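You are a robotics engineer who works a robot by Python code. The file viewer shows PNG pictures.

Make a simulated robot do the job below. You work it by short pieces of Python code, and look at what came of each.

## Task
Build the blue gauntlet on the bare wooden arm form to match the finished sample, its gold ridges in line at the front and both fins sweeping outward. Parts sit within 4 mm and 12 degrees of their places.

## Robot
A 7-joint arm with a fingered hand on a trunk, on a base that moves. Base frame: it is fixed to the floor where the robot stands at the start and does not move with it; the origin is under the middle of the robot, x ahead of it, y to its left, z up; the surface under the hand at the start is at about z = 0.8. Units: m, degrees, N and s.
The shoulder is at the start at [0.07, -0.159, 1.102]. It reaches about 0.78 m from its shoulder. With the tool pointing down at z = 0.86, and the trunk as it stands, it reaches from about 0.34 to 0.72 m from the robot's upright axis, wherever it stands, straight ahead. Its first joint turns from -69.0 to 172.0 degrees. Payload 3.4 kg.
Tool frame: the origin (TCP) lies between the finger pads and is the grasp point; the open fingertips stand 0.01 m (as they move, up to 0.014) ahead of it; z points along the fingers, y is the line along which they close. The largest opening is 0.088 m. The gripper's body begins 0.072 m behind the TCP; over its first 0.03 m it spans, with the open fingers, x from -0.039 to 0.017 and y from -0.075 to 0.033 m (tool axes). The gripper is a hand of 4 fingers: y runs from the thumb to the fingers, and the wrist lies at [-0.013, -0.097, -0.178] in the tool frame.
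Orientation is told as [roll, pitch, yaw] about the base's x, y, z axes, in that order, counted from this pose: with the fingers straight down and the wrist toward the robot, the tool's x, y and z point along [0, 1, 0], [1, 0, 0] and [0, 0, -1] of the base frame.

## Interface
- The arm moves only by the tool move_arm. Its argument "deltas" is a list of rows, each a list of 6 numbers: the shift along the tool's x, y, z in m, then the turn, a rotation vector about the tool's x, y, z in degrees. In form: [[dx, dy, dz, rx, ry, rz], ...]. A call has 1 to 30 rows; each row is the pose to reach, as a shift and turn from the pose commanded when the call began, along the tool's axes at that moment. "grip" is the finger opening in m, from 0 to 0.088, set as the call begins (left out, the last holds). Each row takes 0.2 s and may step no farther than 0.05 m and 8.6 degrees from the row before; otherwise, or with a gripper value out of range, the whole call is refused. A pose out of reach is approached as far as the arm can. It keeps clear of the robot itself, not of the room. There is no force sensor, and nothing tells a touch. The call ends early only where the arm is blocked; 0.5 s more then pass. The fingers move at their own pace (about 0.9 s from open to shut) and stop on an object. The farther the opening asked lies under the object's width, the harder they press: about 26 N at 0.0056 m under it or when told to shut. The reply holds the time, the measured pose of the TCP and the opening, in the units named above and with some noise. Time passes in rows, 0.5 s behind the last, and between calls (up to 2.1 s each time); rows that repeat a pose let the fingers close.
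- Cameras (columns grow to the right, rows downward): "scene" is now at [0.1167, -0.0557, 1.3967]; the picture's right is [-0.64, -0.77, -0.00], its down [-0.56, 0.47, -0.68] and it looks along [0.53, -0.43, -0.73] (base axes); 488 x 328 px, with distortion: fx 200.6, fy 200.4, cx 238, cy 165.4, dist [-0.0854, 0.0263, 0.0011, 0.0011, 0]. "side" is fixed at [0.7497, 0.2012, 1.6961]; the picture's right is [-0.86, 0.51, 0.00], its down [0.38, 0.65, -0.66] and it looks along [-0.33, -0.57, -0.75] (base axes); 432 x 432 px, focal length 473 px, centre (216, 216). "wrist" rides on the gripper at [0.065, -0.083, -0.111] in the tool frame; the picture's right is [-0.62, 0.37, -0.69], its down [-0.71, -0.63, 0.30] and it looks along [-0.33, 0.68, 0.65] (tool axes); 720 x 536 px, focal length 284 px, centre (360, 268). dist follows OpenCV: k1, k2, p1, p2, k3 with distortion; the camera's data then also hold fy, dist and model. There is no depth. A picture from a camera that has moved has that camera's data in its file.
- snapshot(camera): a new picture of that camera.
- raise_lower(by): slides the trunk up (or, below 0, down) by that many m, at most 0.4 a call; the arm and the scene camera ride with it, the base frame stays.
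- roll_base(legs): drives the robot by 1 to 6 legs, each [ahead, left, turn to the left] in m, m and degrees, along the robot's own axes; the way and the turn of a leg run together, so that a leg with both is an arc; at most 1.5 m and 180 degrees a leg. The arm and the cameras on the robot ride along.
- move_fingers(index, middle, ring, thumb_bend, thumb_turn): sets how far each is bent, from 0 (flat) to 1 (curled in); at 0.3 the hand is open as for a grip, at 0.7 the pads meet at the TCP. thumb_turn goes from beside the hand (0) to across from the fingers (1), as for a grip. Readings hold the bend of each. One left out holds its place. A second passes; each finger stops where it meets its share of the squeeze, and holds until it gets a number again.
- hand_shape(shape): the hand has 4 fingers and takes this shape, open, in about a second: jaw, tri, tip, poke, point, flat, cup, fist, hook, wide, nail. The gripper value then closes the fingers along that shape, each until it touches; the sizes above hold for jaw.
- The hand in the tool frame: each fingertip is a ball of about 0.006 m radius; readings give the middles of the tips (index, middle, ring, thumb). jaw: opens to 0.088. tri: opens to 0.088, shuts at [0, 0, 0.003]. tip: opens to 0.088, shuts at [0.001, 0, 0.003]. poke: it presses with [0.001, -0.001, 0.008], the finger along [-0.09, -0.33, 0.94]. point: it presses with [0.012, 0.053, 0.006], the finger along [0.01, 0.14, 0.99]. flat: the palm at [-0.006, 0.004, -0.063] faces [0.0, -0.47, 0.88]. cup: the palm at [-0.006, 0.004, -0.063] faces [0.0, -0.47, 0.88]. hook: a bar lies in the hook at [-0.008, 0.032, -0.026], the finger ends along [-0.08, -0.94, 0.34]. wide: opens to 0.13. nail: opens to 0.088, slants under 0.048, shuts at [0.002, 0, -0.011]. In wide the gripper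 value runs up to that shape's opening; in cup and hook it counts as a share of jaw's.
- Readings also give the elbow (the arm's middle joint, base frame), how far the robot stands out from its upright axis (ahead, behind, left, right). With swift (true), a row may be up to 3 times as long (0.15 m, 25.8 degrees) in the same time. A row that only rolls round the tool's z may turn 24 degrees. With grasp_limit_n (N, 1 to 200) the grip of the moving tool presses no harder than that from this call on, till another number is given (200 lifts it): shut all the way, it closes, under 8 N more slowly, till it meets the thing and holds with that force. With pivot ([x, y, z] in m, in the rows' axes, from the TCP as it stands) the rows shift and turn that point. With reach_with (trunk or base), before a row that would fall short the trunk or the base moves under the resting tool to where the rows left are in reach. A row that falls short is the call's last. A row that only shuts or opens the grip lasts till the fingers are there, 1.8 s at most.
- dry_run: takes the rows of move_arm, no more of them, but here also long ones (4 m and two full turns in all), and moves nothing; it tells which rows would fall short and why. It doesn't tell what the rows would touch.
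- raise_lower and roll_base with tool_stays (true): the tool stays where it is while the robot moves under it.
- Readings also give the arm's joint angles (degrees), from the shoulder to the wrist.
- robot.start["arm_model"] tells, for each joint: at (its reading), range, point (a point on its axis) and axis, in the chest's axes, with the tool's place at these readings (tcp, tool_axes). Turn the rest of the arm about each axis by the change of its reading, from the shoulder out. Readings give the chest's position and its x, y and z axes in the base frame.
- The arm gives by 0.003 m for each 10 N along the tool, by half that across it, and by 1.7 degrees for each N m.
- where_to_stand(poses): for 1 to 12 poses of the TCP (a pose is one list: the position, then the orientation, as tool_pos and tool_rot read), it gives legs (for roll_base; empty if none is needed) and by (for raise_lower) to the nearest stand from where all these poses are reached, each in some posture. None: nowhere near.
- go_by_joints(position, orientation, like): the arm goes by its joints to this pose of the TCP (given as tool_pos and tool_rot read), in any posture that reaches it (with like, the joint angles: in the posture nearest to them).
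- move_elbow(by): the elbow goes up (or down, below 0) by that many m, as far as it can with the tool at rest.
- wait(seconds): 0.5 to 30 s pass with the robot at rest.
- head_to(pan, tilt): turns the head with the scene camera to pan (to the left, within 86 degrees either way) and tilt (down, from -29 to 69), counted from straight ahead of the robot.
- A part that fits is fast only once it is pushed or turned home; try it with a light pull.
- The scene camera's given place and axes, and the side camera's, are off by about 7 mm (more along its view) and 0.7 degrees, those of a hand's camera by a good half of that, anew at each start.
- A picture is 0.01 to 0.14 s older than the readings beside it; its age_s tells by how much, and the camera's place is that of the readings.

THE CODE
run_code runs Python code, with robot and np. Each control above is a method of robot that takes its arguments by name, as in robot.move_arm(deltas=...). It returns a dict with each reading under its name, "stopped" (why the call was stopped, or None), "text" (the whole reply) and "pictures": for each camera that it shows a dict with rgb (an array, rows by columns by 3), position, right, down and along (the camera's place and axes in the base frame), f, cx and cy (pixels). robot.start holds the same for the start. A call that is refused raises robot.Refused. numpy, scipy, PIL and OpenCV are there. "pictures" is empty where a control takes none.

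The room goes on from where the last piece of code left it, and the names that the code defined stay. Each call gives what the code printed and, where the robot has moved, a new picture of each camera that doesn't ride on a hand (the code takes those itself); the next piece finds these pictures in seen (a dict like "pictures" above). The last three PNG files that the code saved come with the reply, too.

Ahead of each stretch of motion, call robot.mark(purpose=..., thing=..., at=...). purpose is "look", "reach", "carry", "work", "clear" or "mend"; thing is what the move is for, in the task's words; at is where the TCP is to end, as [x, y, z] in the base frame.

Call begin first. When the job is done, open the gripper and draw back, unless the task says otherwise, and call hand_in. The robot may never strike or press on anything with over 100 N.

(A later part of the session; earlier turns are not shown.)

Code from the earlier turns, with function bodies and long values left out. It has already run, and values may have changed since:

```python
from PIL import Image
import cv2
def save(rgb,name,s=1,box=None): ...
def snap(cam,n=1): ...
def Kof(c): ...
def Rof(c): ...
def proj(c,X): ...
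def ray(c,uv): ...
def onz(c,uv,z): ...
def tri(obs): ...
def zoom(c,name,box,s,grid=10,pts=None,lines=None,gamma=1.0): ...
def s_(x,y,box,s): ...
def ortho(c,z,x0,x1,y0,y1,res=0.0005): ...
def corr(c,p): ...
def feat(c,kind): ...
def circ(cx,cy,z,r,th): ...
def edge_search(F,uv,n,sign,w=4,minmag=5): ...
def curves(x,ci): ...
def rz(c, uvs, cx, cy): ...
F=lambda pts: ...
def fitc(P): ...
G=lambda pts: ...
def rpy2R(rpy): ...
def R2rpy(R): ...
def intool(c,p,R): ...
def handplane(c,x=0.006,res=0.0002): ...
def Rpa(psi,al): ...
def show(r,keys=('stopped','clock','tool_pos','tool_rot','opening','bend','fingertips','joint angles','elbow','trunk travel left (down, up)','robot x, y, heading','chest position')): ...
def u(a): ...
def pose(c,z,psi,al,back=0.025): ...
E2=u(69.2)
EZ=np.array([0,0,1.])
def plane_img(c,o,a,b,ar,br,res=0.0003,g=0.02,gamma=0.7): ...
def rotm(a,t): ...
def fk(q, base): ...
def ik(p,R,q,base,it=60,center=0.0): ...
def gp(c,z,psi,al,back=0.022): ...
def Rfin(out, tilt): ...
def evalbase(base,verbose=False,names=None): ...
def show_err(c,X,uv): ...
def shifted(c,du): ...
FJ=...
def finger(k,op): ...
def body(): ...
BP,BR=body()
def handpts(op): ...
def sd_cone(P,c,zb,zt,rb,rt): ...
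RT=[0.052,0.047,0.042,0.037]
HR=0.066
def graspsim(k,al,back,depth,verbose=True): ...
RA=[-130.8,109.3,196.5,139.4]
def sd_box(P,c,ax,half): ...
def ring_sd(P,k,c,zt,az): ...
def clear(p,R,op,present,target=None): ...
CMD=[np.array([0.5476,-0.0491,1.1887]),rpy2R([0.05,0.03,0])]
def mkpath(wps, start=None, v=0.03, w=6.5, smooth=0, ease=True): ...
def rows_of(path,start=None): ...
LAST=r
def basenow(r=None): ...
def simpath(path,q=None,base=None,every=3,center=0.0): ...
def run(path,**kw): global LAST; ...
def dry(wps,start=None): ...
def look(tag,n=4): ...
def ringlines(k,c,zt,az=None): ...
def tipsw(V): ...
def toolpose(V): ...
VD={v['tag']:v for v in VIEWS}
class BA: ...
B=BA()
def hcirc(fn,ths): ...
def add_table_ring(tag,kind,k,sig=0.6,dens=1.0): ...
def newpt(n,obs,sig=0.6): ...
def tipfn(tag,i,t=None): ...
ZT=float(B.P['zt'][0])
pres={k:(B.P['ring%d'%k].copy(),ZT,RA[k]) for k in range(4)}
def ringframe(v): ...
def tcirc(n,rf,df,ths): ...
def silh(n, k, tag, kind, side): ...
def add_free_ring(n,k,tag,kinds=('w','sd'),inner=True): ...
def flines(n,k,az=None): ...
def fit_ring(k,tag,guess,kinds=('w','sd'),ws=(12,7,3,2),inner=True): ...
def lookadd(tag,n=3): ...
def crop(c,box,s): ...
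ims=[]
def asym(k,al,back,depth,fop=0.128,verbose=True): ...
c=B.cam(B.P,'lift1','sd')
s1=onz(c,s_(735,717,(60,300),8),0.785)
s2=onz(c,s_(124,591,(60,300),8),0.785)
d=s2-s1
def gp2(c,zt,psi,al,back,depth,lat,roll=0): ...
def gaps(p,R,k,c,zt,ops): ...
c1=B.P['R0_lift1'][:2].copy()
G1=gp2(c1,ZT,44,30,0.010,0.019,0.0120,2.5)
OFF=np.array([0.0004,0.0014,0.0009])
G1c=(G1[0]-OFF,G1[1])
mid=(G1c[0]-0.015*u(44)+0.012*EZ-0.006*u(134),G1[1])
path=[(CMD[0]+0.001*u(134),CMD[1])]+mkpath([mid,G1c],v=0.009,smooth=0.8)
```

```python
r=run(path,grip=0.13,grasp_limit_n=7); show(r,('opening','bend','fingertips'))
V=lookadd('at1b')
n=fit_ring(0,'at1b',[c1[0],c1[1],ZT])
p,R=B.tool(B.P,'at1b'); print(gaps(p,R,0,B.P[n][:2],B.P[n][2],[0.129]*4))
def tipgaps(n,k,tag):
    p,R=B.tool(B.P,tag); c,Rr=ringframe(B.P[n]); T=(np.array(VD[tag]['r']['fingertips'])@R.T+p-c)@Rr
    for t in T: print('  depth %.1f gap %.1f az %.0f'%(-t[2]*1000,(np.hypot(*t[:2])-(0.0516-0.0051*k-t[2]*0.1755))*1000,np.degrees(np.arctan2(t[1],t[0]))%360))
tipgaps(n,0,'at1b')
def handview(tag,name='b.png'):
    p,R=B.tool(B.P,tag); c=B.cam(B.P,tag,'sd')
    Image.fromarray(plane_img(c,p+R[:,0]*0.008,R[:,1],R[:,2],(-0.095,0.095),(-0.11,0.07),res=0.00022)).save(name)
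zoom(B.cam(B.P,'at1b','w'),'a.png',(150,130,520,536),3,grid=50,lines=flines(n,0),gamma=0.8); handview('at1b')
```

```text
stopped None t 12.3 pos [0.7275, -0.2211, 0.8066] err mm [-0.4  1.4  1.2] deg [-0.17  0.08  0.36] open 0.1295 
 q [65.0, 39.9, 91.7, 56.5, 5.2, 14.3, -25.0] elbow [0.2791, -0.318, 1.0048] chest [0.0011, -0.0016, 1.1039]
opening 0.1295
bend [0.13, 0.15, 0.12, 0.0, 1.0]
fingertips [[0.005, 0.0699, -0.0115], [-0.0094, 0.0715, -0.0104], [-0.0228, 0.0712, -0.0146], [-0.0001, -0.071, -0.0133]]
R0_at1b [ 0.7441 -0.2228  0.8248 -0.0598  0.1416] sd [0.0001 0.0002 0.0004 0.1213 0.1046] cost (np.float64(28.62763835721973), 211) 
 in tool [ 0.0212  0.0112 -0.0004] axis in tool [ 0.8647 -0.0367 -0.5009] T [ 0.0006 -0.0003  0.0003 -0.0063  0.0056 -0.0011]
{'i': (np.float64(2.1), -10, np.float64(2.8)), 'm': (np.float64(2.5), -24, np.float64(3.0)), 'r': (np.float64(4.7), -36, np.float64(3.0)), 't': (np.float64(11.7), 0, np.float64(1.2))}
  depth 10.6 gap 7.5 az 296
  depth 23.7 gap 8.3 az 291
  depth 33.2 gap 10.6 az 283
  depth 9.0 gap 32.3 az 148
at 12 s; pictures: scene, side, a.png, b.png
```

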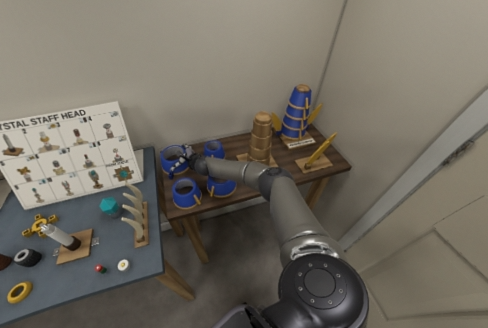

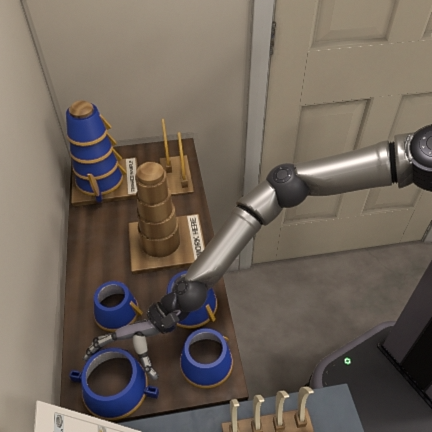

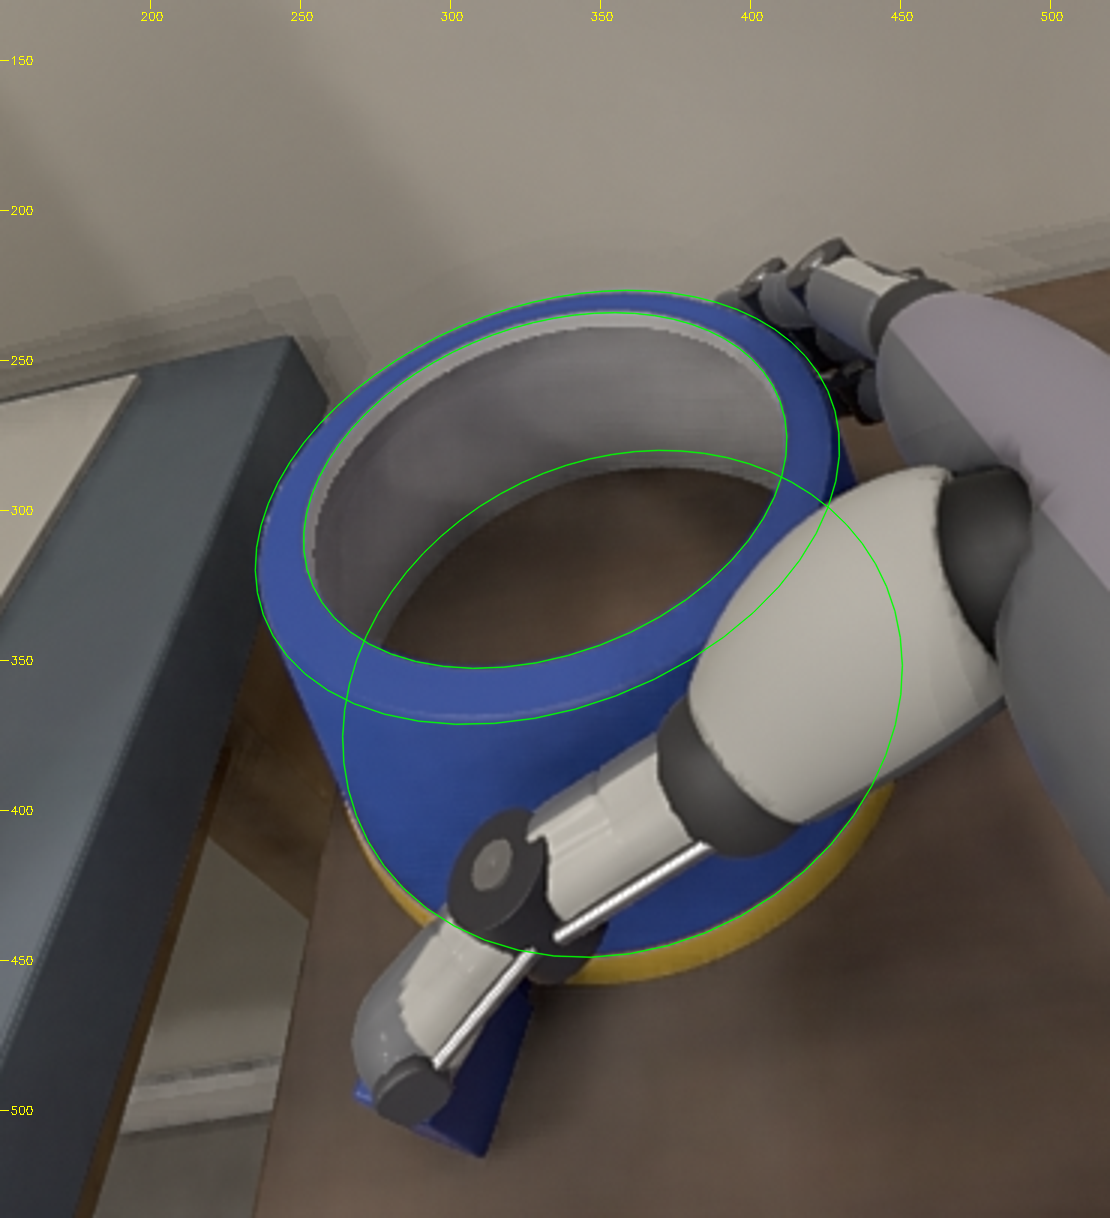

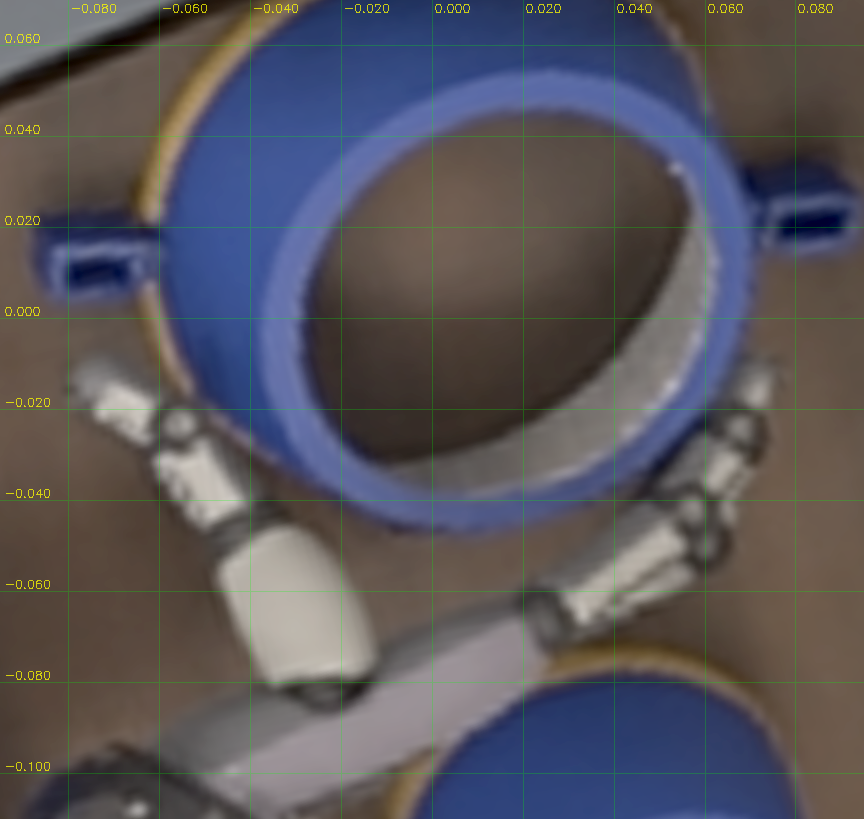

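```python
def fing(**kw):
    global LAST
    r=robot.move_fingers(**kw); LAST=r; show(r,('stopped','clock','tool_pos','opening','bend','fingertips')); 
    extra=[l for l in r['text'].split('\n') if ':' not in l or l.split(':')[0] not in r]
    if extra: print(extra)
    return r
r=fing(thumb_bend=0.55)
V=lookadd('grip1b')
n=fit_ring(0,'grip1b',[c1[0],c1[1],ZT]); tipgaps(n,0,'grip1b')
zoom(B.cam(B.P,'grip1b','w'),'a.png',(150,130,520,536),3,grid=50,lines=flines(n,0),gamma=0.8); handview('grip1b')
```

```text
stopped None
clock 13.7
tool_pos [0.7274, -0.2209, 0.8065]
opening 0.1042
bend [0.13, 0.15, 0.12, 0.32, 1.0]
fingertips [[0.005, 0.0699, -0.0115], [-0.0094, 0.0715, -0.0104], [-0.0228, 0.0712, -0.0146], [-0.004, -0.0478, 0.0019]]
R0_grip1b [ 0.746  -0.2235  0.8249 -0.0183  0.0991] sd [0.0001 0.0002 0.0004 0.122  0.1036] cost (np.float64(28.904092365431616), 214) 
 in tool [0.0219 0.0134 0.0002] axis in tool [ 0.8641 -0.0367 -0.5019] T [ 0.0006 -0.0003  0.0003 -0.0062  0.0051 -0.001 ]
  depth 10.8 gap 5.7 az 295
  depth 23.9 gap 6.7 az 290
  depth 33.4 gap 9.3 az 281
  depth 21.0 gap 7.8 az 144
at 14 s; pictures: scene, side, a.png, b.png
```

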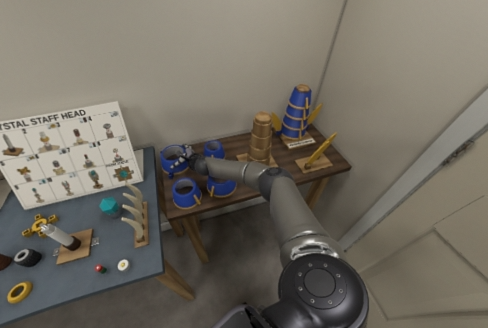

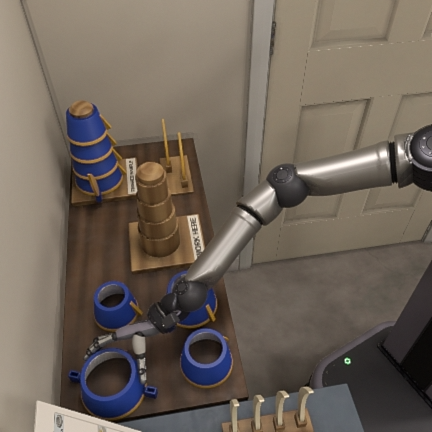

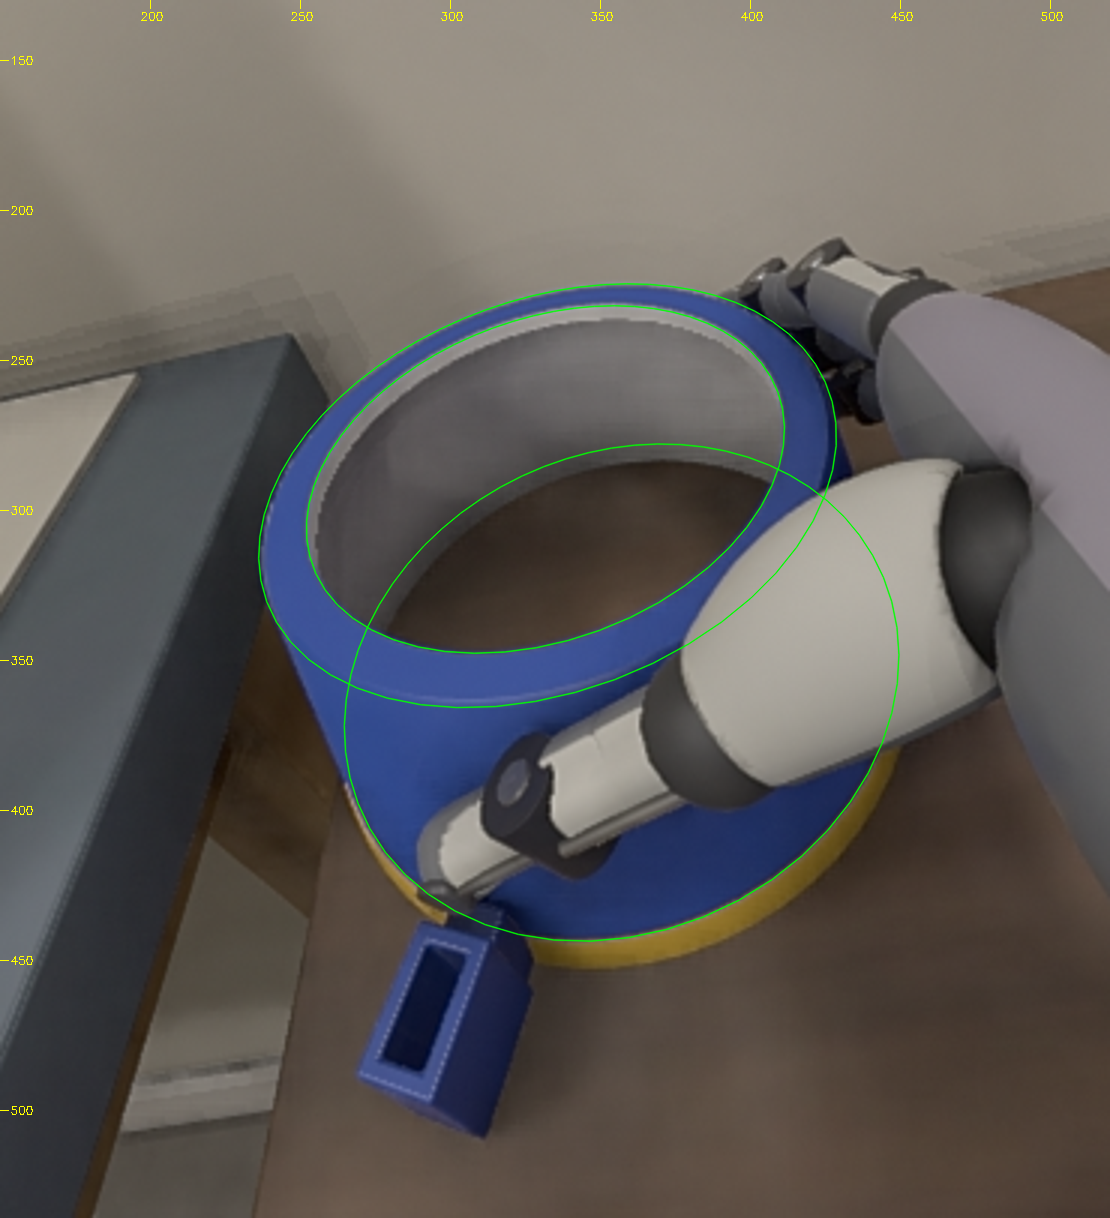

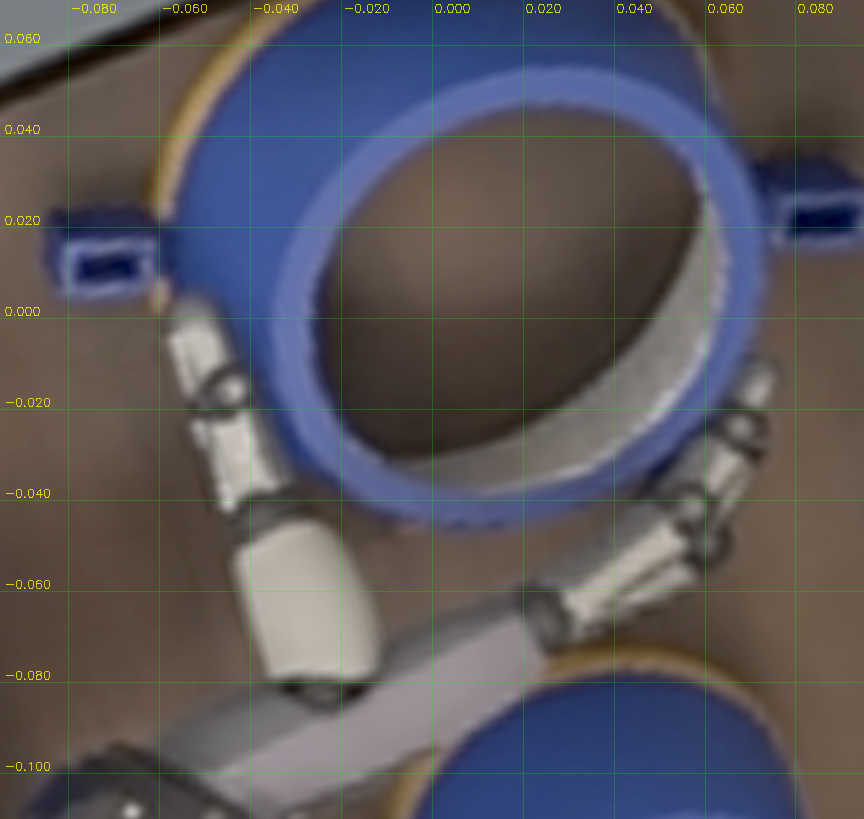

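```python
robot.mark(purpose='carry',thing='largest blue ring',at=[0.505,-0.473,0.83])
r=run(mkpath([(CMD[0]+0.02*EZ,CMD[1])],v=0.007)); show(r,('opening','bend','fingertips'))
V=lookadd('lift1b')
n=fit_ring(0,'lift1b',[0.746,-0.2235,ZT+0.018],ws=(16,10,5,3,2)); tipgaps(n,0,'lift1b')
zoom(B.cam(B.P,'lift1b','w'),'a.png',(150,130,520,536),3,grid=50,lines=flines(n,0),gamma=0.8); handview('lift1b')
```

```text
stopped None t 15.2 pos [0.7262, -0.2213, 0.8283] err mm [-1.7  1.2  2.9] deg [-0.09  0.15  0.36] open 0.1031 
 q [69.0, 42.3, 88.0, 60.9, 9.6, 16.4, -26.2] elbow [0.2835, -0.3265, 1.0212] chest [0.0011, -0.0017, 1.1039]
opening 0.1031
bend [0.13, 0.15, 0.12, 0.32, 1.0]
fingertips [[0.0053, 0.0701, -0.0129], [-0.0094, 0.0715, -0.0104], [-0.0228, 0.0712, -0.0146], [-0.0072, -0.0457, 0.0014]]
R0_lift1b [ 0.7475 -0.2239  0.8255 -0.0044  0.2138] sd [0.0001 0.0002 0.0004 0.1433 0.1263] cost (np.float64(27.860771173846427), 207) 
 in tool [0.0051 0.0163 0.0116] axis in tool [ 0.865  -0.037  -0.5004] T [ 0.0008  0.0004 -0.0002 -0.002  -0.0004  0.0037]
  depth -10.4 gap 8.4 az 292
  depth 3.6 gap 8.8 az 287
  depth 13.1 gap 11.7 az 279
  depth 3.3 gap 11.8 az 147
at 15 s; pictures: scene, side, a.png, b.png
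```

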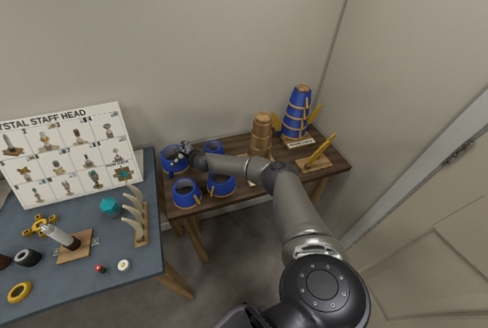

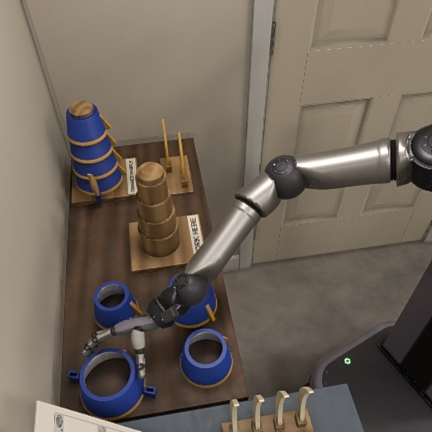

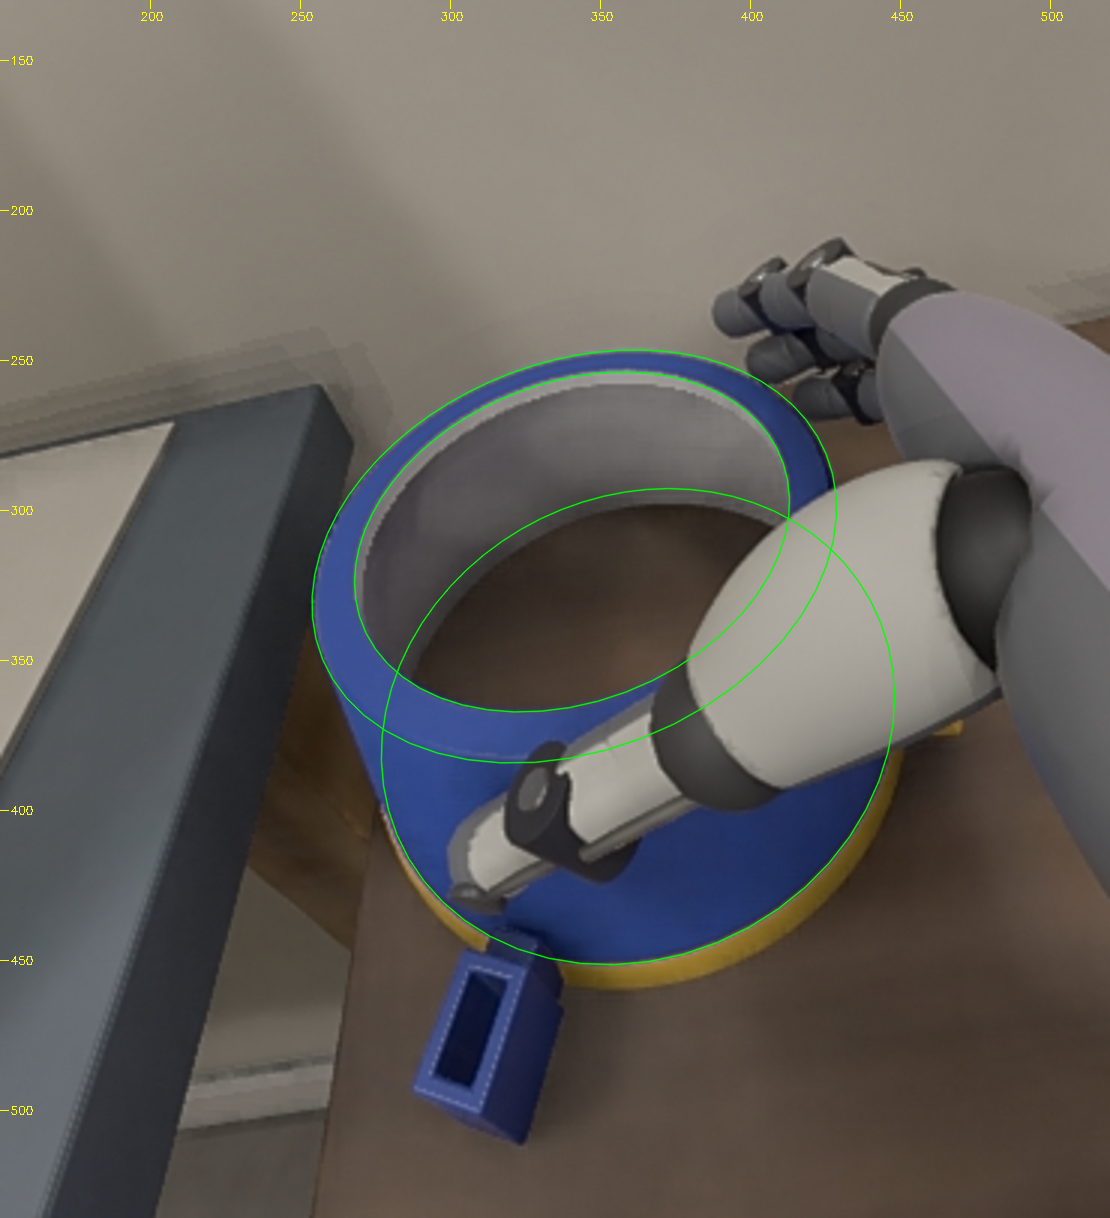

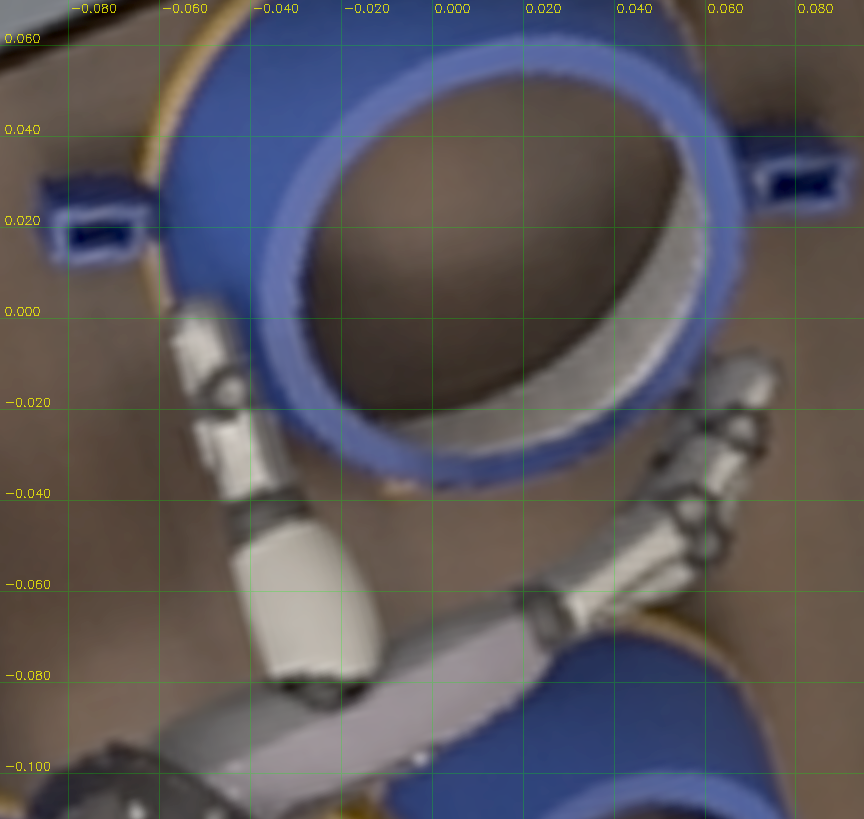

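```python
def shift(a,b,box):
    A=feat(a,'lum').astype(np.float32); Bq=feat(b,'lum').astype(np.float32)
    T=A[box[1]:box[3],box[0]:box[2]]; W=np.array([[1,0,box[0]],[0,1,box[1]]],np.float32)
    cc,W=cv2.findTransformECC(T,Bq,W,cv2.MOTION_TRANSLATION,(3,100,1e-6),None,1); return round(cc,3),np.round(W[:,2]-box[:2],2)
a,b,c=[VD[t]['w'] for t in('at1b','grip1b','lift1b')]
for nm,box in {'DIP':(398,212,416,228),'PIP':(414,208,436,226),'palm':(520,240,560,275)}.items():
    print(nm,shift(a,b,box),shift(a,c,box))
bx=(275,200,480,450)
Image.fromarray(np.hstack([crop(q,bx,3) for q in(a,b,c)])).save('a.png')
print(VD['grip1b']['r']['text'])
```

```text
DIP (1.0, array([0.01, 0.  ])) (0.994, array([ 0.12, -0.08]))
PIP (1.0, array([-0., -0.])) (0.997, array([ 0.14, -0.04]))
palm (1.0, array([-0.02, -0.02])) (0.992, array([-0.03, -0.05]))
clock: 13.7
tool_pos: [0.7274, -0.2209, 0.8065]
tool_rot: [59.8, 2.1, -46.9]
opening: 0.1042
shape: fingers
bend: [0.13, 0.15, 0.12, 0.32, 1.0]
fingertips: [[0.005, 0.0699, -0.0115], [-0.0094, 0.0715, -0.0104], [-0.0228, 0.0712, -0.0146], [-0.004, -0.0478, 0.0019]]
joint angles: [65.0, 39.9, 91.7, 56.6, 5.2, 14.4, -25.0]
elbow: [0.2791, -0.318, 1.0048]
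trunk travel left (down, up): [-0.725, 0.115]
robot x, y, heading: [0.0004, -0.0007, 0.1]
stands out: [0.779, 0.225, 0.222, 0.378]
chest position: [0.0011, -0.0016, 1.1039]
chest axes: [[1.0, 0.0, -0.0009], [0.0, 1.0, 0.0014], [0.0009, -0.0014, 1.0]]
head pan, tilt: [-39.6, 46.9]
at 15 s; pictures: a.png
```

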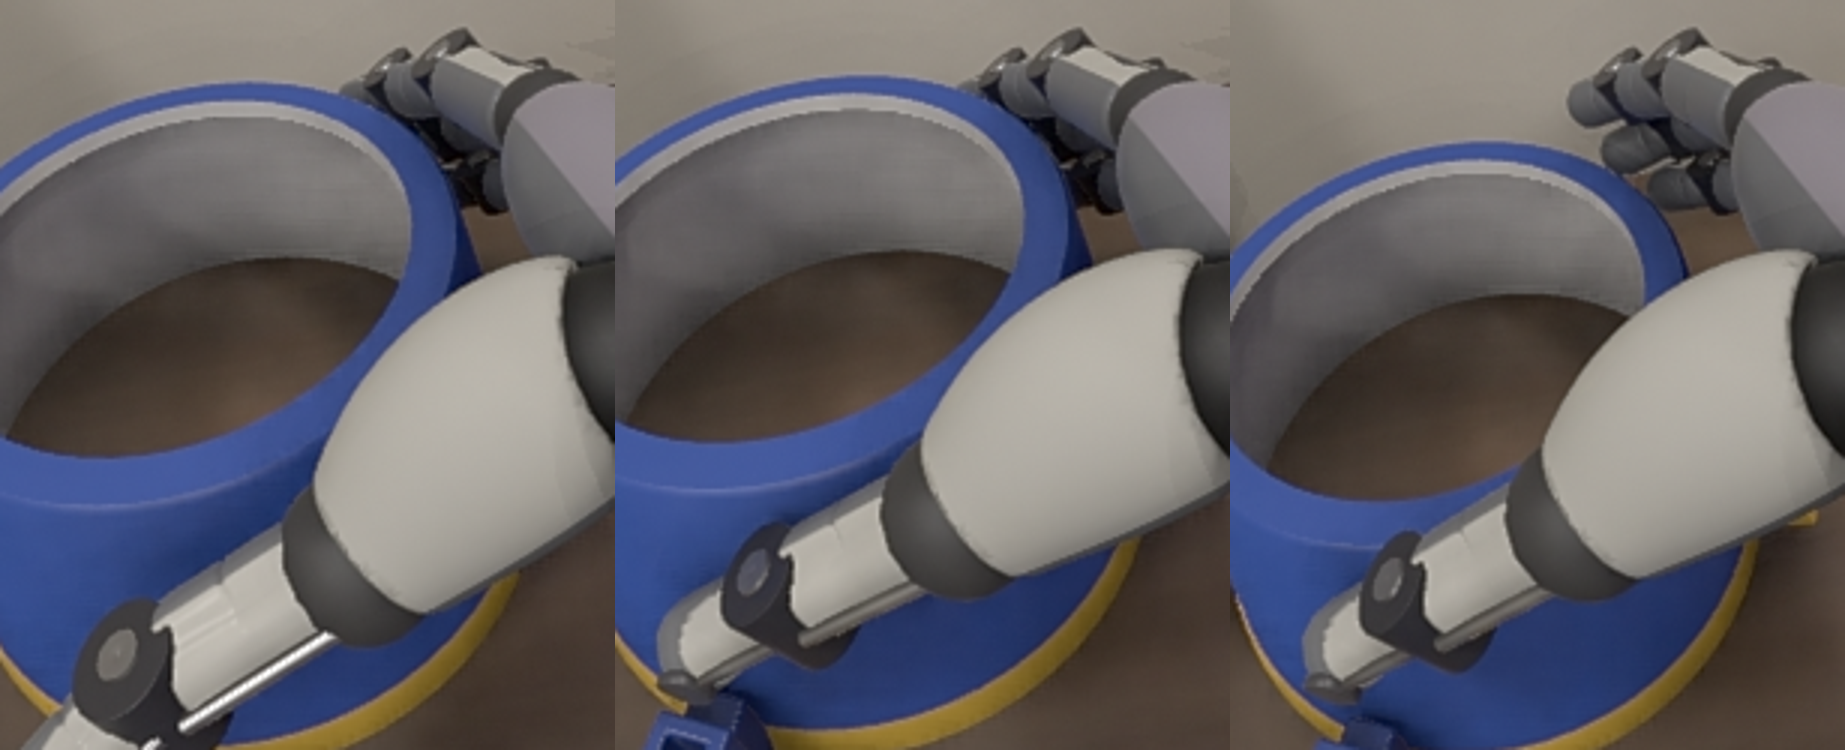

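```python
c1=B.P['R0_lift1b'][:2].copy()
G1=gp2(c1,ZT,44,30,0.010,0.019,0.0130,2.5)
robot.mark(purpose='mend',thing='largest blue ring',at=[float(a) for a in G1[0]])
r=run(mkpath([(G1[0]-OFF,G1[1])],v=0.008),grasp_limit_n=20); show(r,('opening','bend','fingertips'))
V=lookadd('at1c')
r=fing(thumb_bend=0.7)
V=lookadd('grip1c')
n=fit_ring(0,'grip1c',[c1[0],c1[1],ZT]); tipgaps(n,0,'grip1c')
a,b,c=[VD[t]['w'] for t in('at1b','at1c','grip1c')]
for nm,box in {'DIP':(398,212,416,228),'PIP':(414,208,436,226),'palm':(520,240,560,275)}.items():
    print(nm,shift(a,b,box),shift(a,c,box))
Image.fromarray(np.hstack([crop(q,bx,3) for q in(a,b,c)])).save('a.png'); handview('grip1c')
```

```text
stopped None t 16.5 pos [0.7308, -0.2225, 0.8074] err mm [-0.1  0.4  2. ] deg [-0.17  0.08  0.36] open 0.1036 
 q [65.7, 39.2, 90.6, 55.1, 5.6, 13.6, -24.5] elbow [0.2831, -0.3133, 1.0034] chest [0.0011, -0.0016, 1.1039]
opening 0.1036
bend [0.13, 0.15, 0.12, 0.32, 1.0]
fingertips [[0.0053, 0.0701, -0.0129], [-0.0094, 0.0715, -0.0104], [-0.0228, 0.0712, -0.0146], [-0.0088, -0.0466, 0.0019]]
stopped None
clock 17.5
tool_pos [0.7311, -0.2225, 0.8074]
opening 0.0981
bend [0.1, 0.13, 0.11, 0.09, 1.0]
fingertips [[0.0068, 0.0732, -0.0142], [-0.0093, 0.0732, -0.0128], [-0.0228, 0.0713, -0.0145], [-0.0092, -0.0373, 0.0032]]
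R0_grip1c [ 0.756  -0.2292  0.8253 -0.1989  0.192 ] sd [0.0001 0.0002 0.0004 0.1244 0.1061] cost (np.float64(27.081404693612136), 214) 
 in tool [0.0228 0.0213 0.0014] axis in tool [ 0.866  -0.0392 -0.4985] T [ 0.0008 -0.0001  0.0002 -0.0048 -0.0002  0.0011]
  depth 8.1 gap 2.9 az 290
  depth 22.8 gap 2.8 az 284
  depth 33.5 gap 3.4 az 276
  depth 26.3 gap 5.2 az 147
DIP (0.996, array([ 0.11, -0.09])) (0.957, array([ 2.35, -2.89]))
PIP (0.997, array([ 0.13, -0.05])) (0.977, array([ 0.55, -0.72]))
palm (0.996, array([0.06, 0.01])) (0.996, array([ 0.01, -0.01]))
at 18 s; pictures: scene, side, a.png, b.png
```

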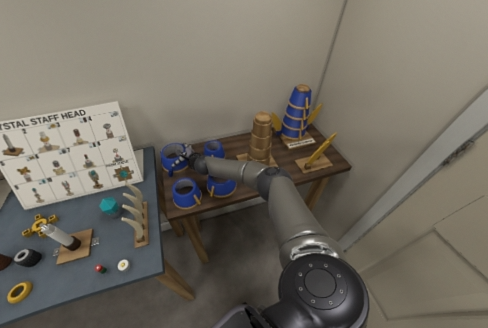

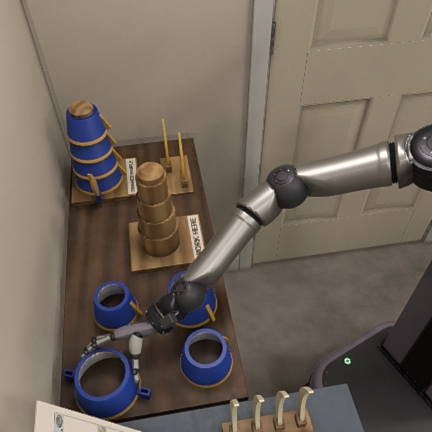

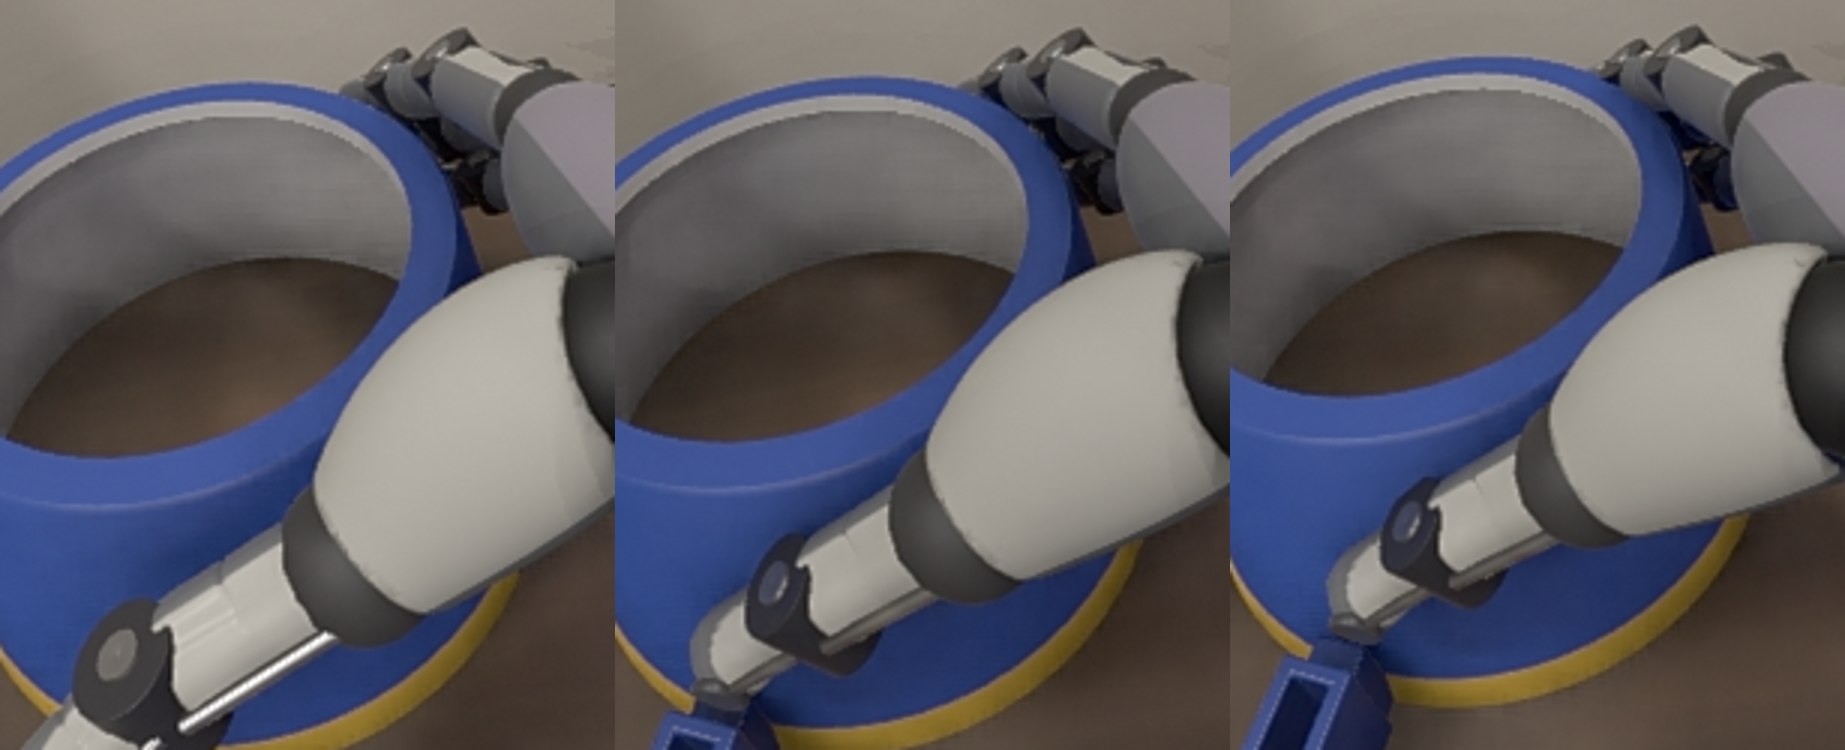

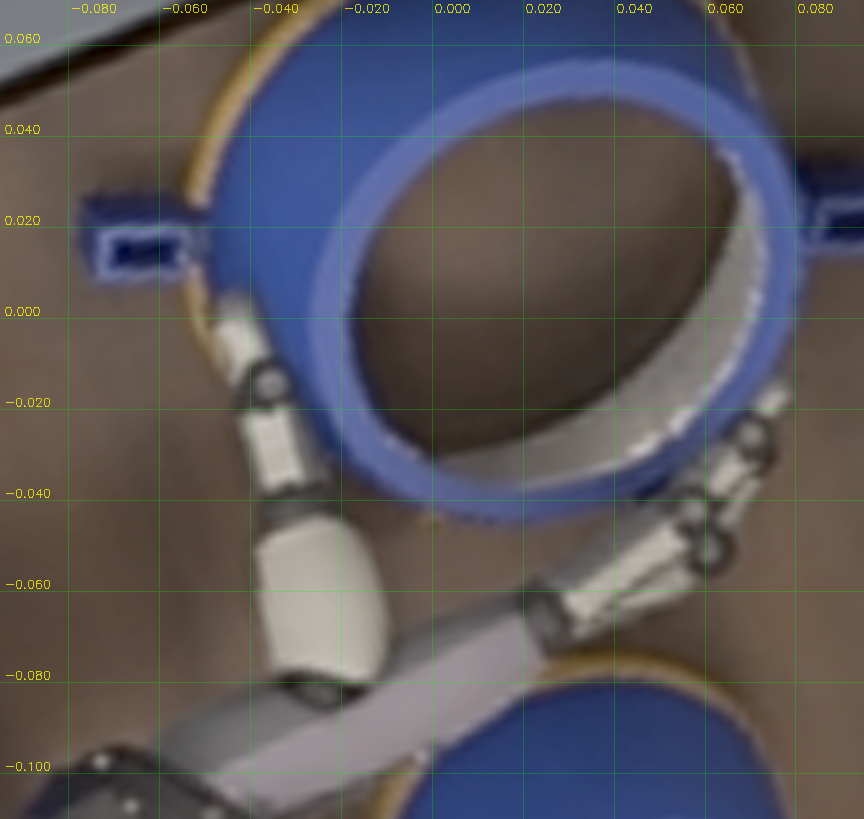

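```python
robot.mark(purpose='carry',thing='largest blue ring',at=[0.505,-0.465,0.83])
r=run(mkpath([(CMD[0]+0.02*EZ,CMD[1])],v=0.007)); show(r,('opening','bend','fingertips'))
V=lookadd('lift1c')
n=fit_ring(0,'lift1c',[0.756,-0.2292,ZT+0.018],ws=(16,10,5,3,2)); tipgaps(n,0,'lift1c')
zoom(B.cam(B.P,'lift1c','w'),'a.png',(150,130,520,536),3,grid=50,lines=flines(n,0),gamma=0.8); handview('lift1c')
```

```text
stopped None t 18.7 pos [0.7302, -0.2216, 0.8248] err mm [-0.7  1.3 -0.6] deg [-0.16  0.23  0.36] open 0.0974 
 q [69.6, 41.3, 86.9, 59.0, 9.8, 15.4, -25.7] elbow [0.2837, -0.3219, 1.0206] chest [0.0012, -0.0017, 1.1038]
opening 0.0974
bend [0.1, 0.13, 0.11, 0.07, 1.0]
fingertips [[0.0068, 0.0732, -0.0142], [-0.0098, 0.0747, -0.012], [-0.0228, 0.0713, -0.0145], [-0.0092, -0.0373, 0.0032]]
R0_lift1c [ 0.7553 -0.2282  0.8434 -1.3217  0.9776] sd [0.0001 0.0002 0.0004 0.1232 0.1053] cost (np.float64(28.516577692043448), 214) 
 in tool [0.0222 0.0206 0.0023] axis in tool [ 0.8771 -0.0444 -0.4783] T [ 0.0012 -0.0006  0.0004 -0.0047 -0.0006 -0.0019]
  depth 8.0 gap 3.7 az 290
  depth 23.7 gap 4.2 az 285
  depth 33.7 gap 3.7 az 277
  depth 25.4 gap 4.7 az 147
at 19 s; pictures: scene, side, a.png, b.png
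```

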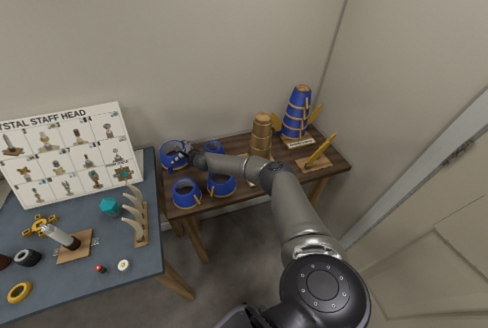

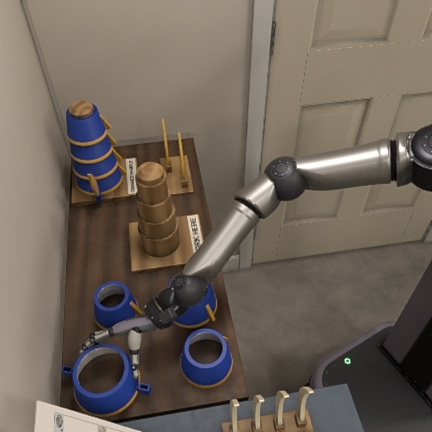

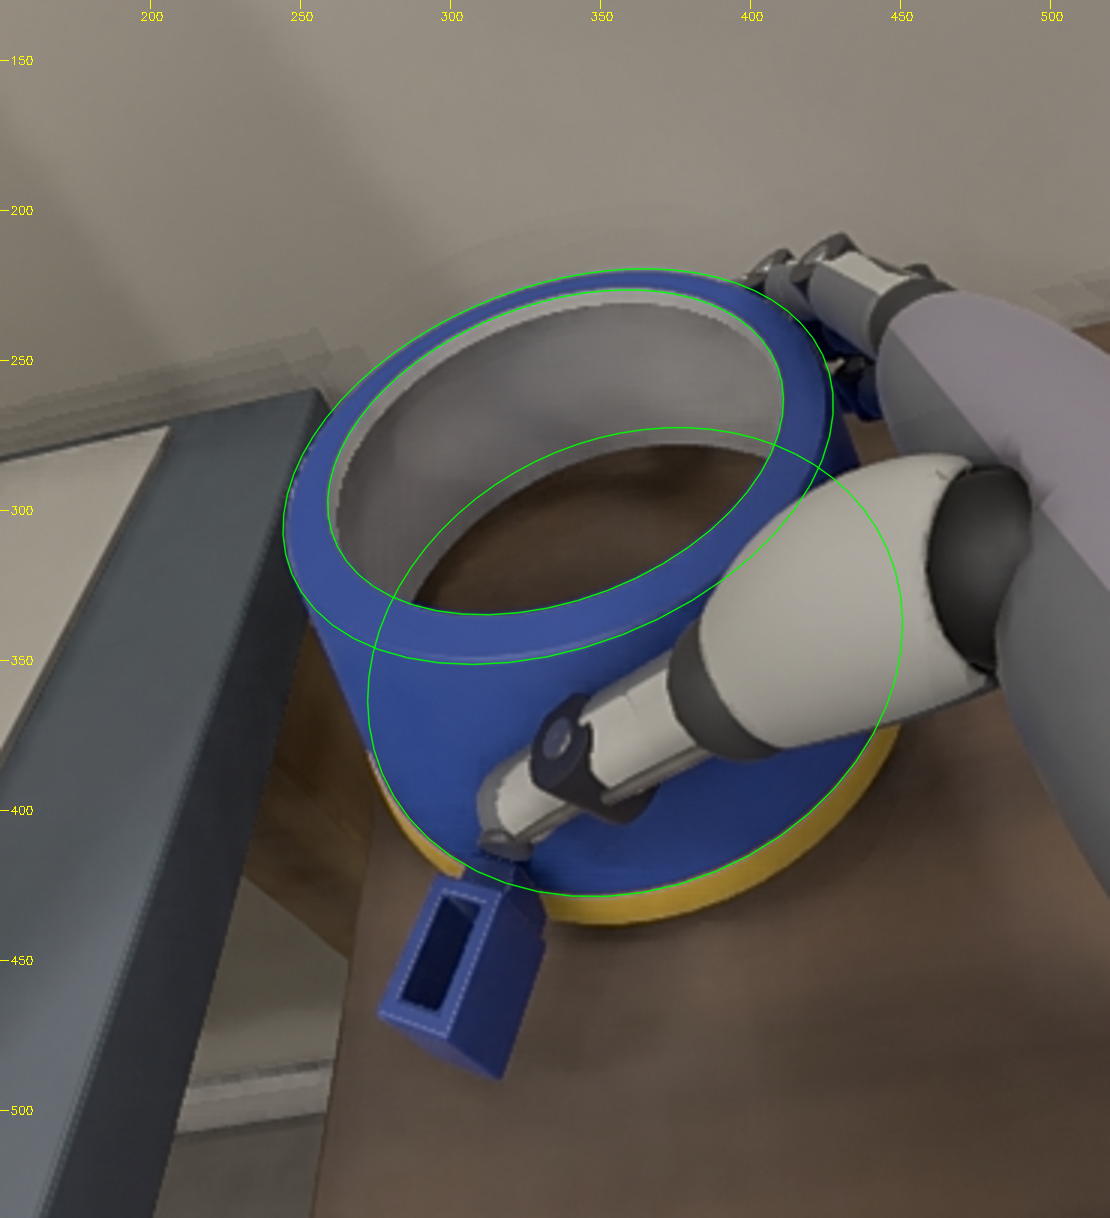

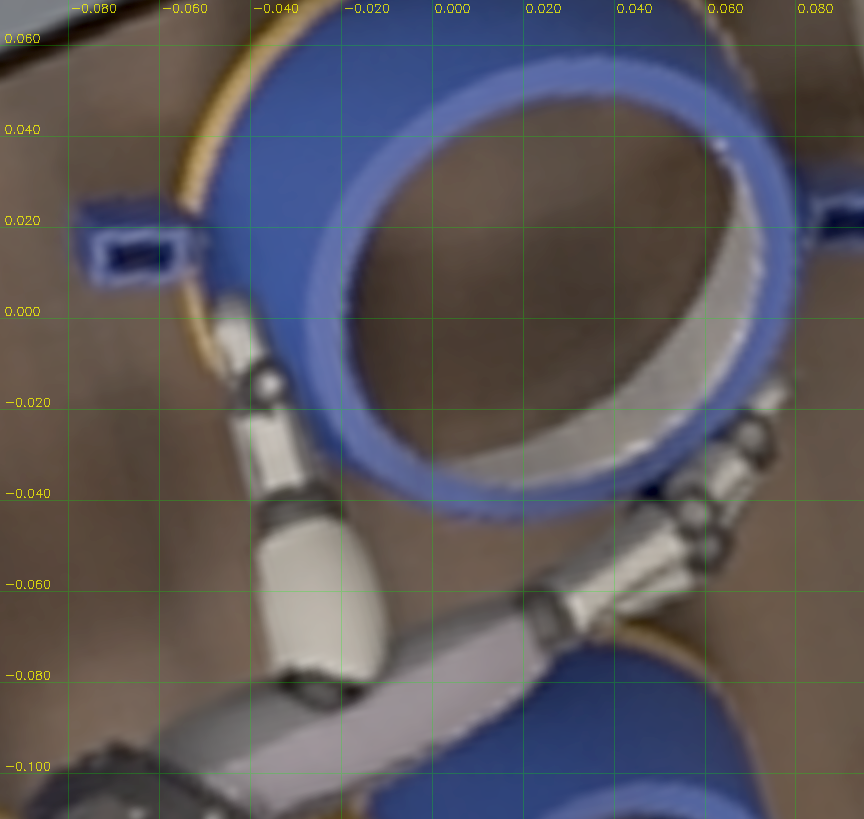

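```python
def onplane(c,uv,o,nrm):
    d=ray(c,uv); return c['position']+d*((o-c['position'])@nrm)/(d@nrm)
def inring(n,tag,kind,uvs,depth):
    c,Rr=ringframe(B.P[n]); cam=B.cam(B.P,tag,kind)
    return np.array([(onplane(cam,uv,c-depth*Rr[:,2],Rr[:,2])-c)@Rr for uv in uvs])
b5=(150,130)
for nm,pts in {'hole':[(443,893),(483,903),(440,1010),(398,1000)],'outer':[(438,876),(502,891),(447,1037),(379,1014)]}.items():
    Q=inring(n,'lift1c','w',[s_(*p,b5,3) for p in pts],0.040); m=Q.mean(0); az=np.degrees(np.arctan2(m[1],m[0])); print(nm,m,np.hypot(*m[:2]),az,'\n',np.round(np.c_[Q@u(az),Q@u(az+90)]*1000,1))
AZ1=az+90-360; print(AZ1)
def held(n,tag,az,usecmd=True):
    # ring frame (x to the ridge, z up) in the tool frame
    p,R=B.tool(B.P,tag); c,Rr=ringframe(B.P[n]); return R.T@(c-p),R.T@Rr@rotm(EZ,np.radians(az))
def toolfor(H,c,az):
    R=rotm(EZ,np.radians(az))@H[1].T; return np.array(c)-R@H[0],R
H=held(n,'lift1c',AZ1)
FC=np.array([B.P['cp3'][0],B.P['cp3'][1],0]); AZF=159.2
c0=B.P[n][:3]
wps=[toolfor(H,c0+0.10*EZ-0.01*E2,AZ1-4),toolfor(H,FC+0.13*(c0-FC)/np.linalg.norm((c0-FC)[:2])*[1,1,0]+1.10*EZ,AZF+26),toolfor(H,FC+1.105*EZ,AZF)]
path=mkpath(wps,v=0.028,w=5,smooth=2); print(len(path))
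simpath(path)
for p,R in path:
    c=p+R@H[0]; print(np.round(c,3),'dist',round(np.linalg.norm((c-FC)[:2]),3),'bottom',round(c[2]-0.066,3),clear(p,R,0.1,{k:pres[k] for k in(1,2,3)}))
print(dry(path))
```

```text
hole [-0.0569  0.0531 -0.04  ] 0.07787497147820095 136.9761155093619 
 [[70.4 -3.7]
 [70.2  3.7]
 [85.2  3.6]
 [85.7 -3.6]]
outer [-0.0572  0.0531 -0.04  ] 0.0780080112661306 137.1323280396393 
 [[68.2 -6. ]
 [67.9  5.9]
 [87.9  6. ]
 [88.  -5.9]]
-132.8676719603607
19
0 [ 0.731 -0.224  0.839] [ 71.  43.  86.  61.  11.  17. -26.] err 0.000 marg 58 elbow [ 0.28 -0.33  1.03] wrist [ 0.55 -0.26  0.92]
3 [ 0.721 -0.236  0.918] [ 82.  50.  81.  75.  22.  28. -30.] err 0.000 marg 65 elbow [ 0.27 -0.36  1.07] wrist [ 0.54 -0.26  1.  ]
6 [ 0.683 -0.275  0.975] [ 89.  61.  83.  91.  25.  44. -29.] err 0.000 marg 52 elbow [ 0.23 -0.39  1.1 ] wrist [ 0.5  -0.27  1.05]
9 [ 0.636 -0.322  1.026] [ 94.  69.  85. 103.  28.  61. -29.] err 0.000 marg 41 elbow [ 0.2  -0.41  1.11] wrist [ 0.46 -0.27  1.1 ]
12 [ 0.59  -0.37   1.071] [100.  75.  87. 110.  31.  76. -29.] err 0.000 marg 34 elbow [ 0.17 -0.42  1.12] wrist [ 0.42 -0.28  1.15]
15 [ 0.544 -0.421  1.085] [102.  80.  88. 112.  30.  89. -25.] err 0.000 marg 26 elbow [ 0.15 -0.43  1.12] wrist [ 0.41 -0.3   1.16]
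18 [ 0.506 -0.465  1.088] [102.  83.  88. 112.  29.  98. -22.] err 0.000 marg 16 elbow [ 0.13 -0.43  1.12] wrist [ 0.4  -0.31  1.17]
[ 0.754 -0.231  0.857] dist 0.357 bottom 0.791 {}
[ 0.754 -0.233  0.885] dist 0.355 bottom 0.819 {}
[ 0.75  -0.237  0.911] dist 0.349 bottom 0.845 {}
[ 0.744 -0.245  0.935] dist 0.339 bottom 0.869 {}
[ 0.734 -0.256  0.957] dist 0.324 bottom 0.891 {}
[ 0.72  -0.271  0.976] dist 0.305 bottom 0.91 {}
[ 0.704 -0.288  0.993] dist 0.281 bottom 0.927 {}
[ 0.687 -0.305  1.01 ] dist 0.257 bottom 0.944 {}
[ 0.671 -0.322  1.027] dist 0.233 bottom 0.961 {}
[ 0.654 -0.339  1.044] dist 0.209 bottom 0.978 {}
[ 0.637 -0.356  1.061] dist 0.185 bottom 0.995 {}
[ 0.62  -0.373  1.076] dist 0.161 bottom 1.01 {}
[ 0.603 -0.391  1.088] dist 0.137 bottom 1.022 {}
[ 0.586 -0.409  1.096] dist 0.112 bottom 1.03 {}
[ 0.569 -0.426  1.101] dist 0.087 bottom 1.035 {}
[ 0.552 -0.445  1.103] dist 0.062 bottom 1.037 {}
[ 0.534 -0.463  1.104] dist 0.037 bottom 1.038 {}
[ 0.517 -0.481  1.105] dist 0.012 bottom 1.039 {}
[ 0.508 -0.489  1.105] dist 0.0 bottom 1.039 {}
every row is in reach
fingertips at the last pose, as now bent (base frame): [[0.466, -0.526, 1.097], [0.461, -0.524, 1.083], [0.453, -0.517, 1.072], [0.519, -0.428, 1.081]]
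at 19 s; pictures: scene, side
```

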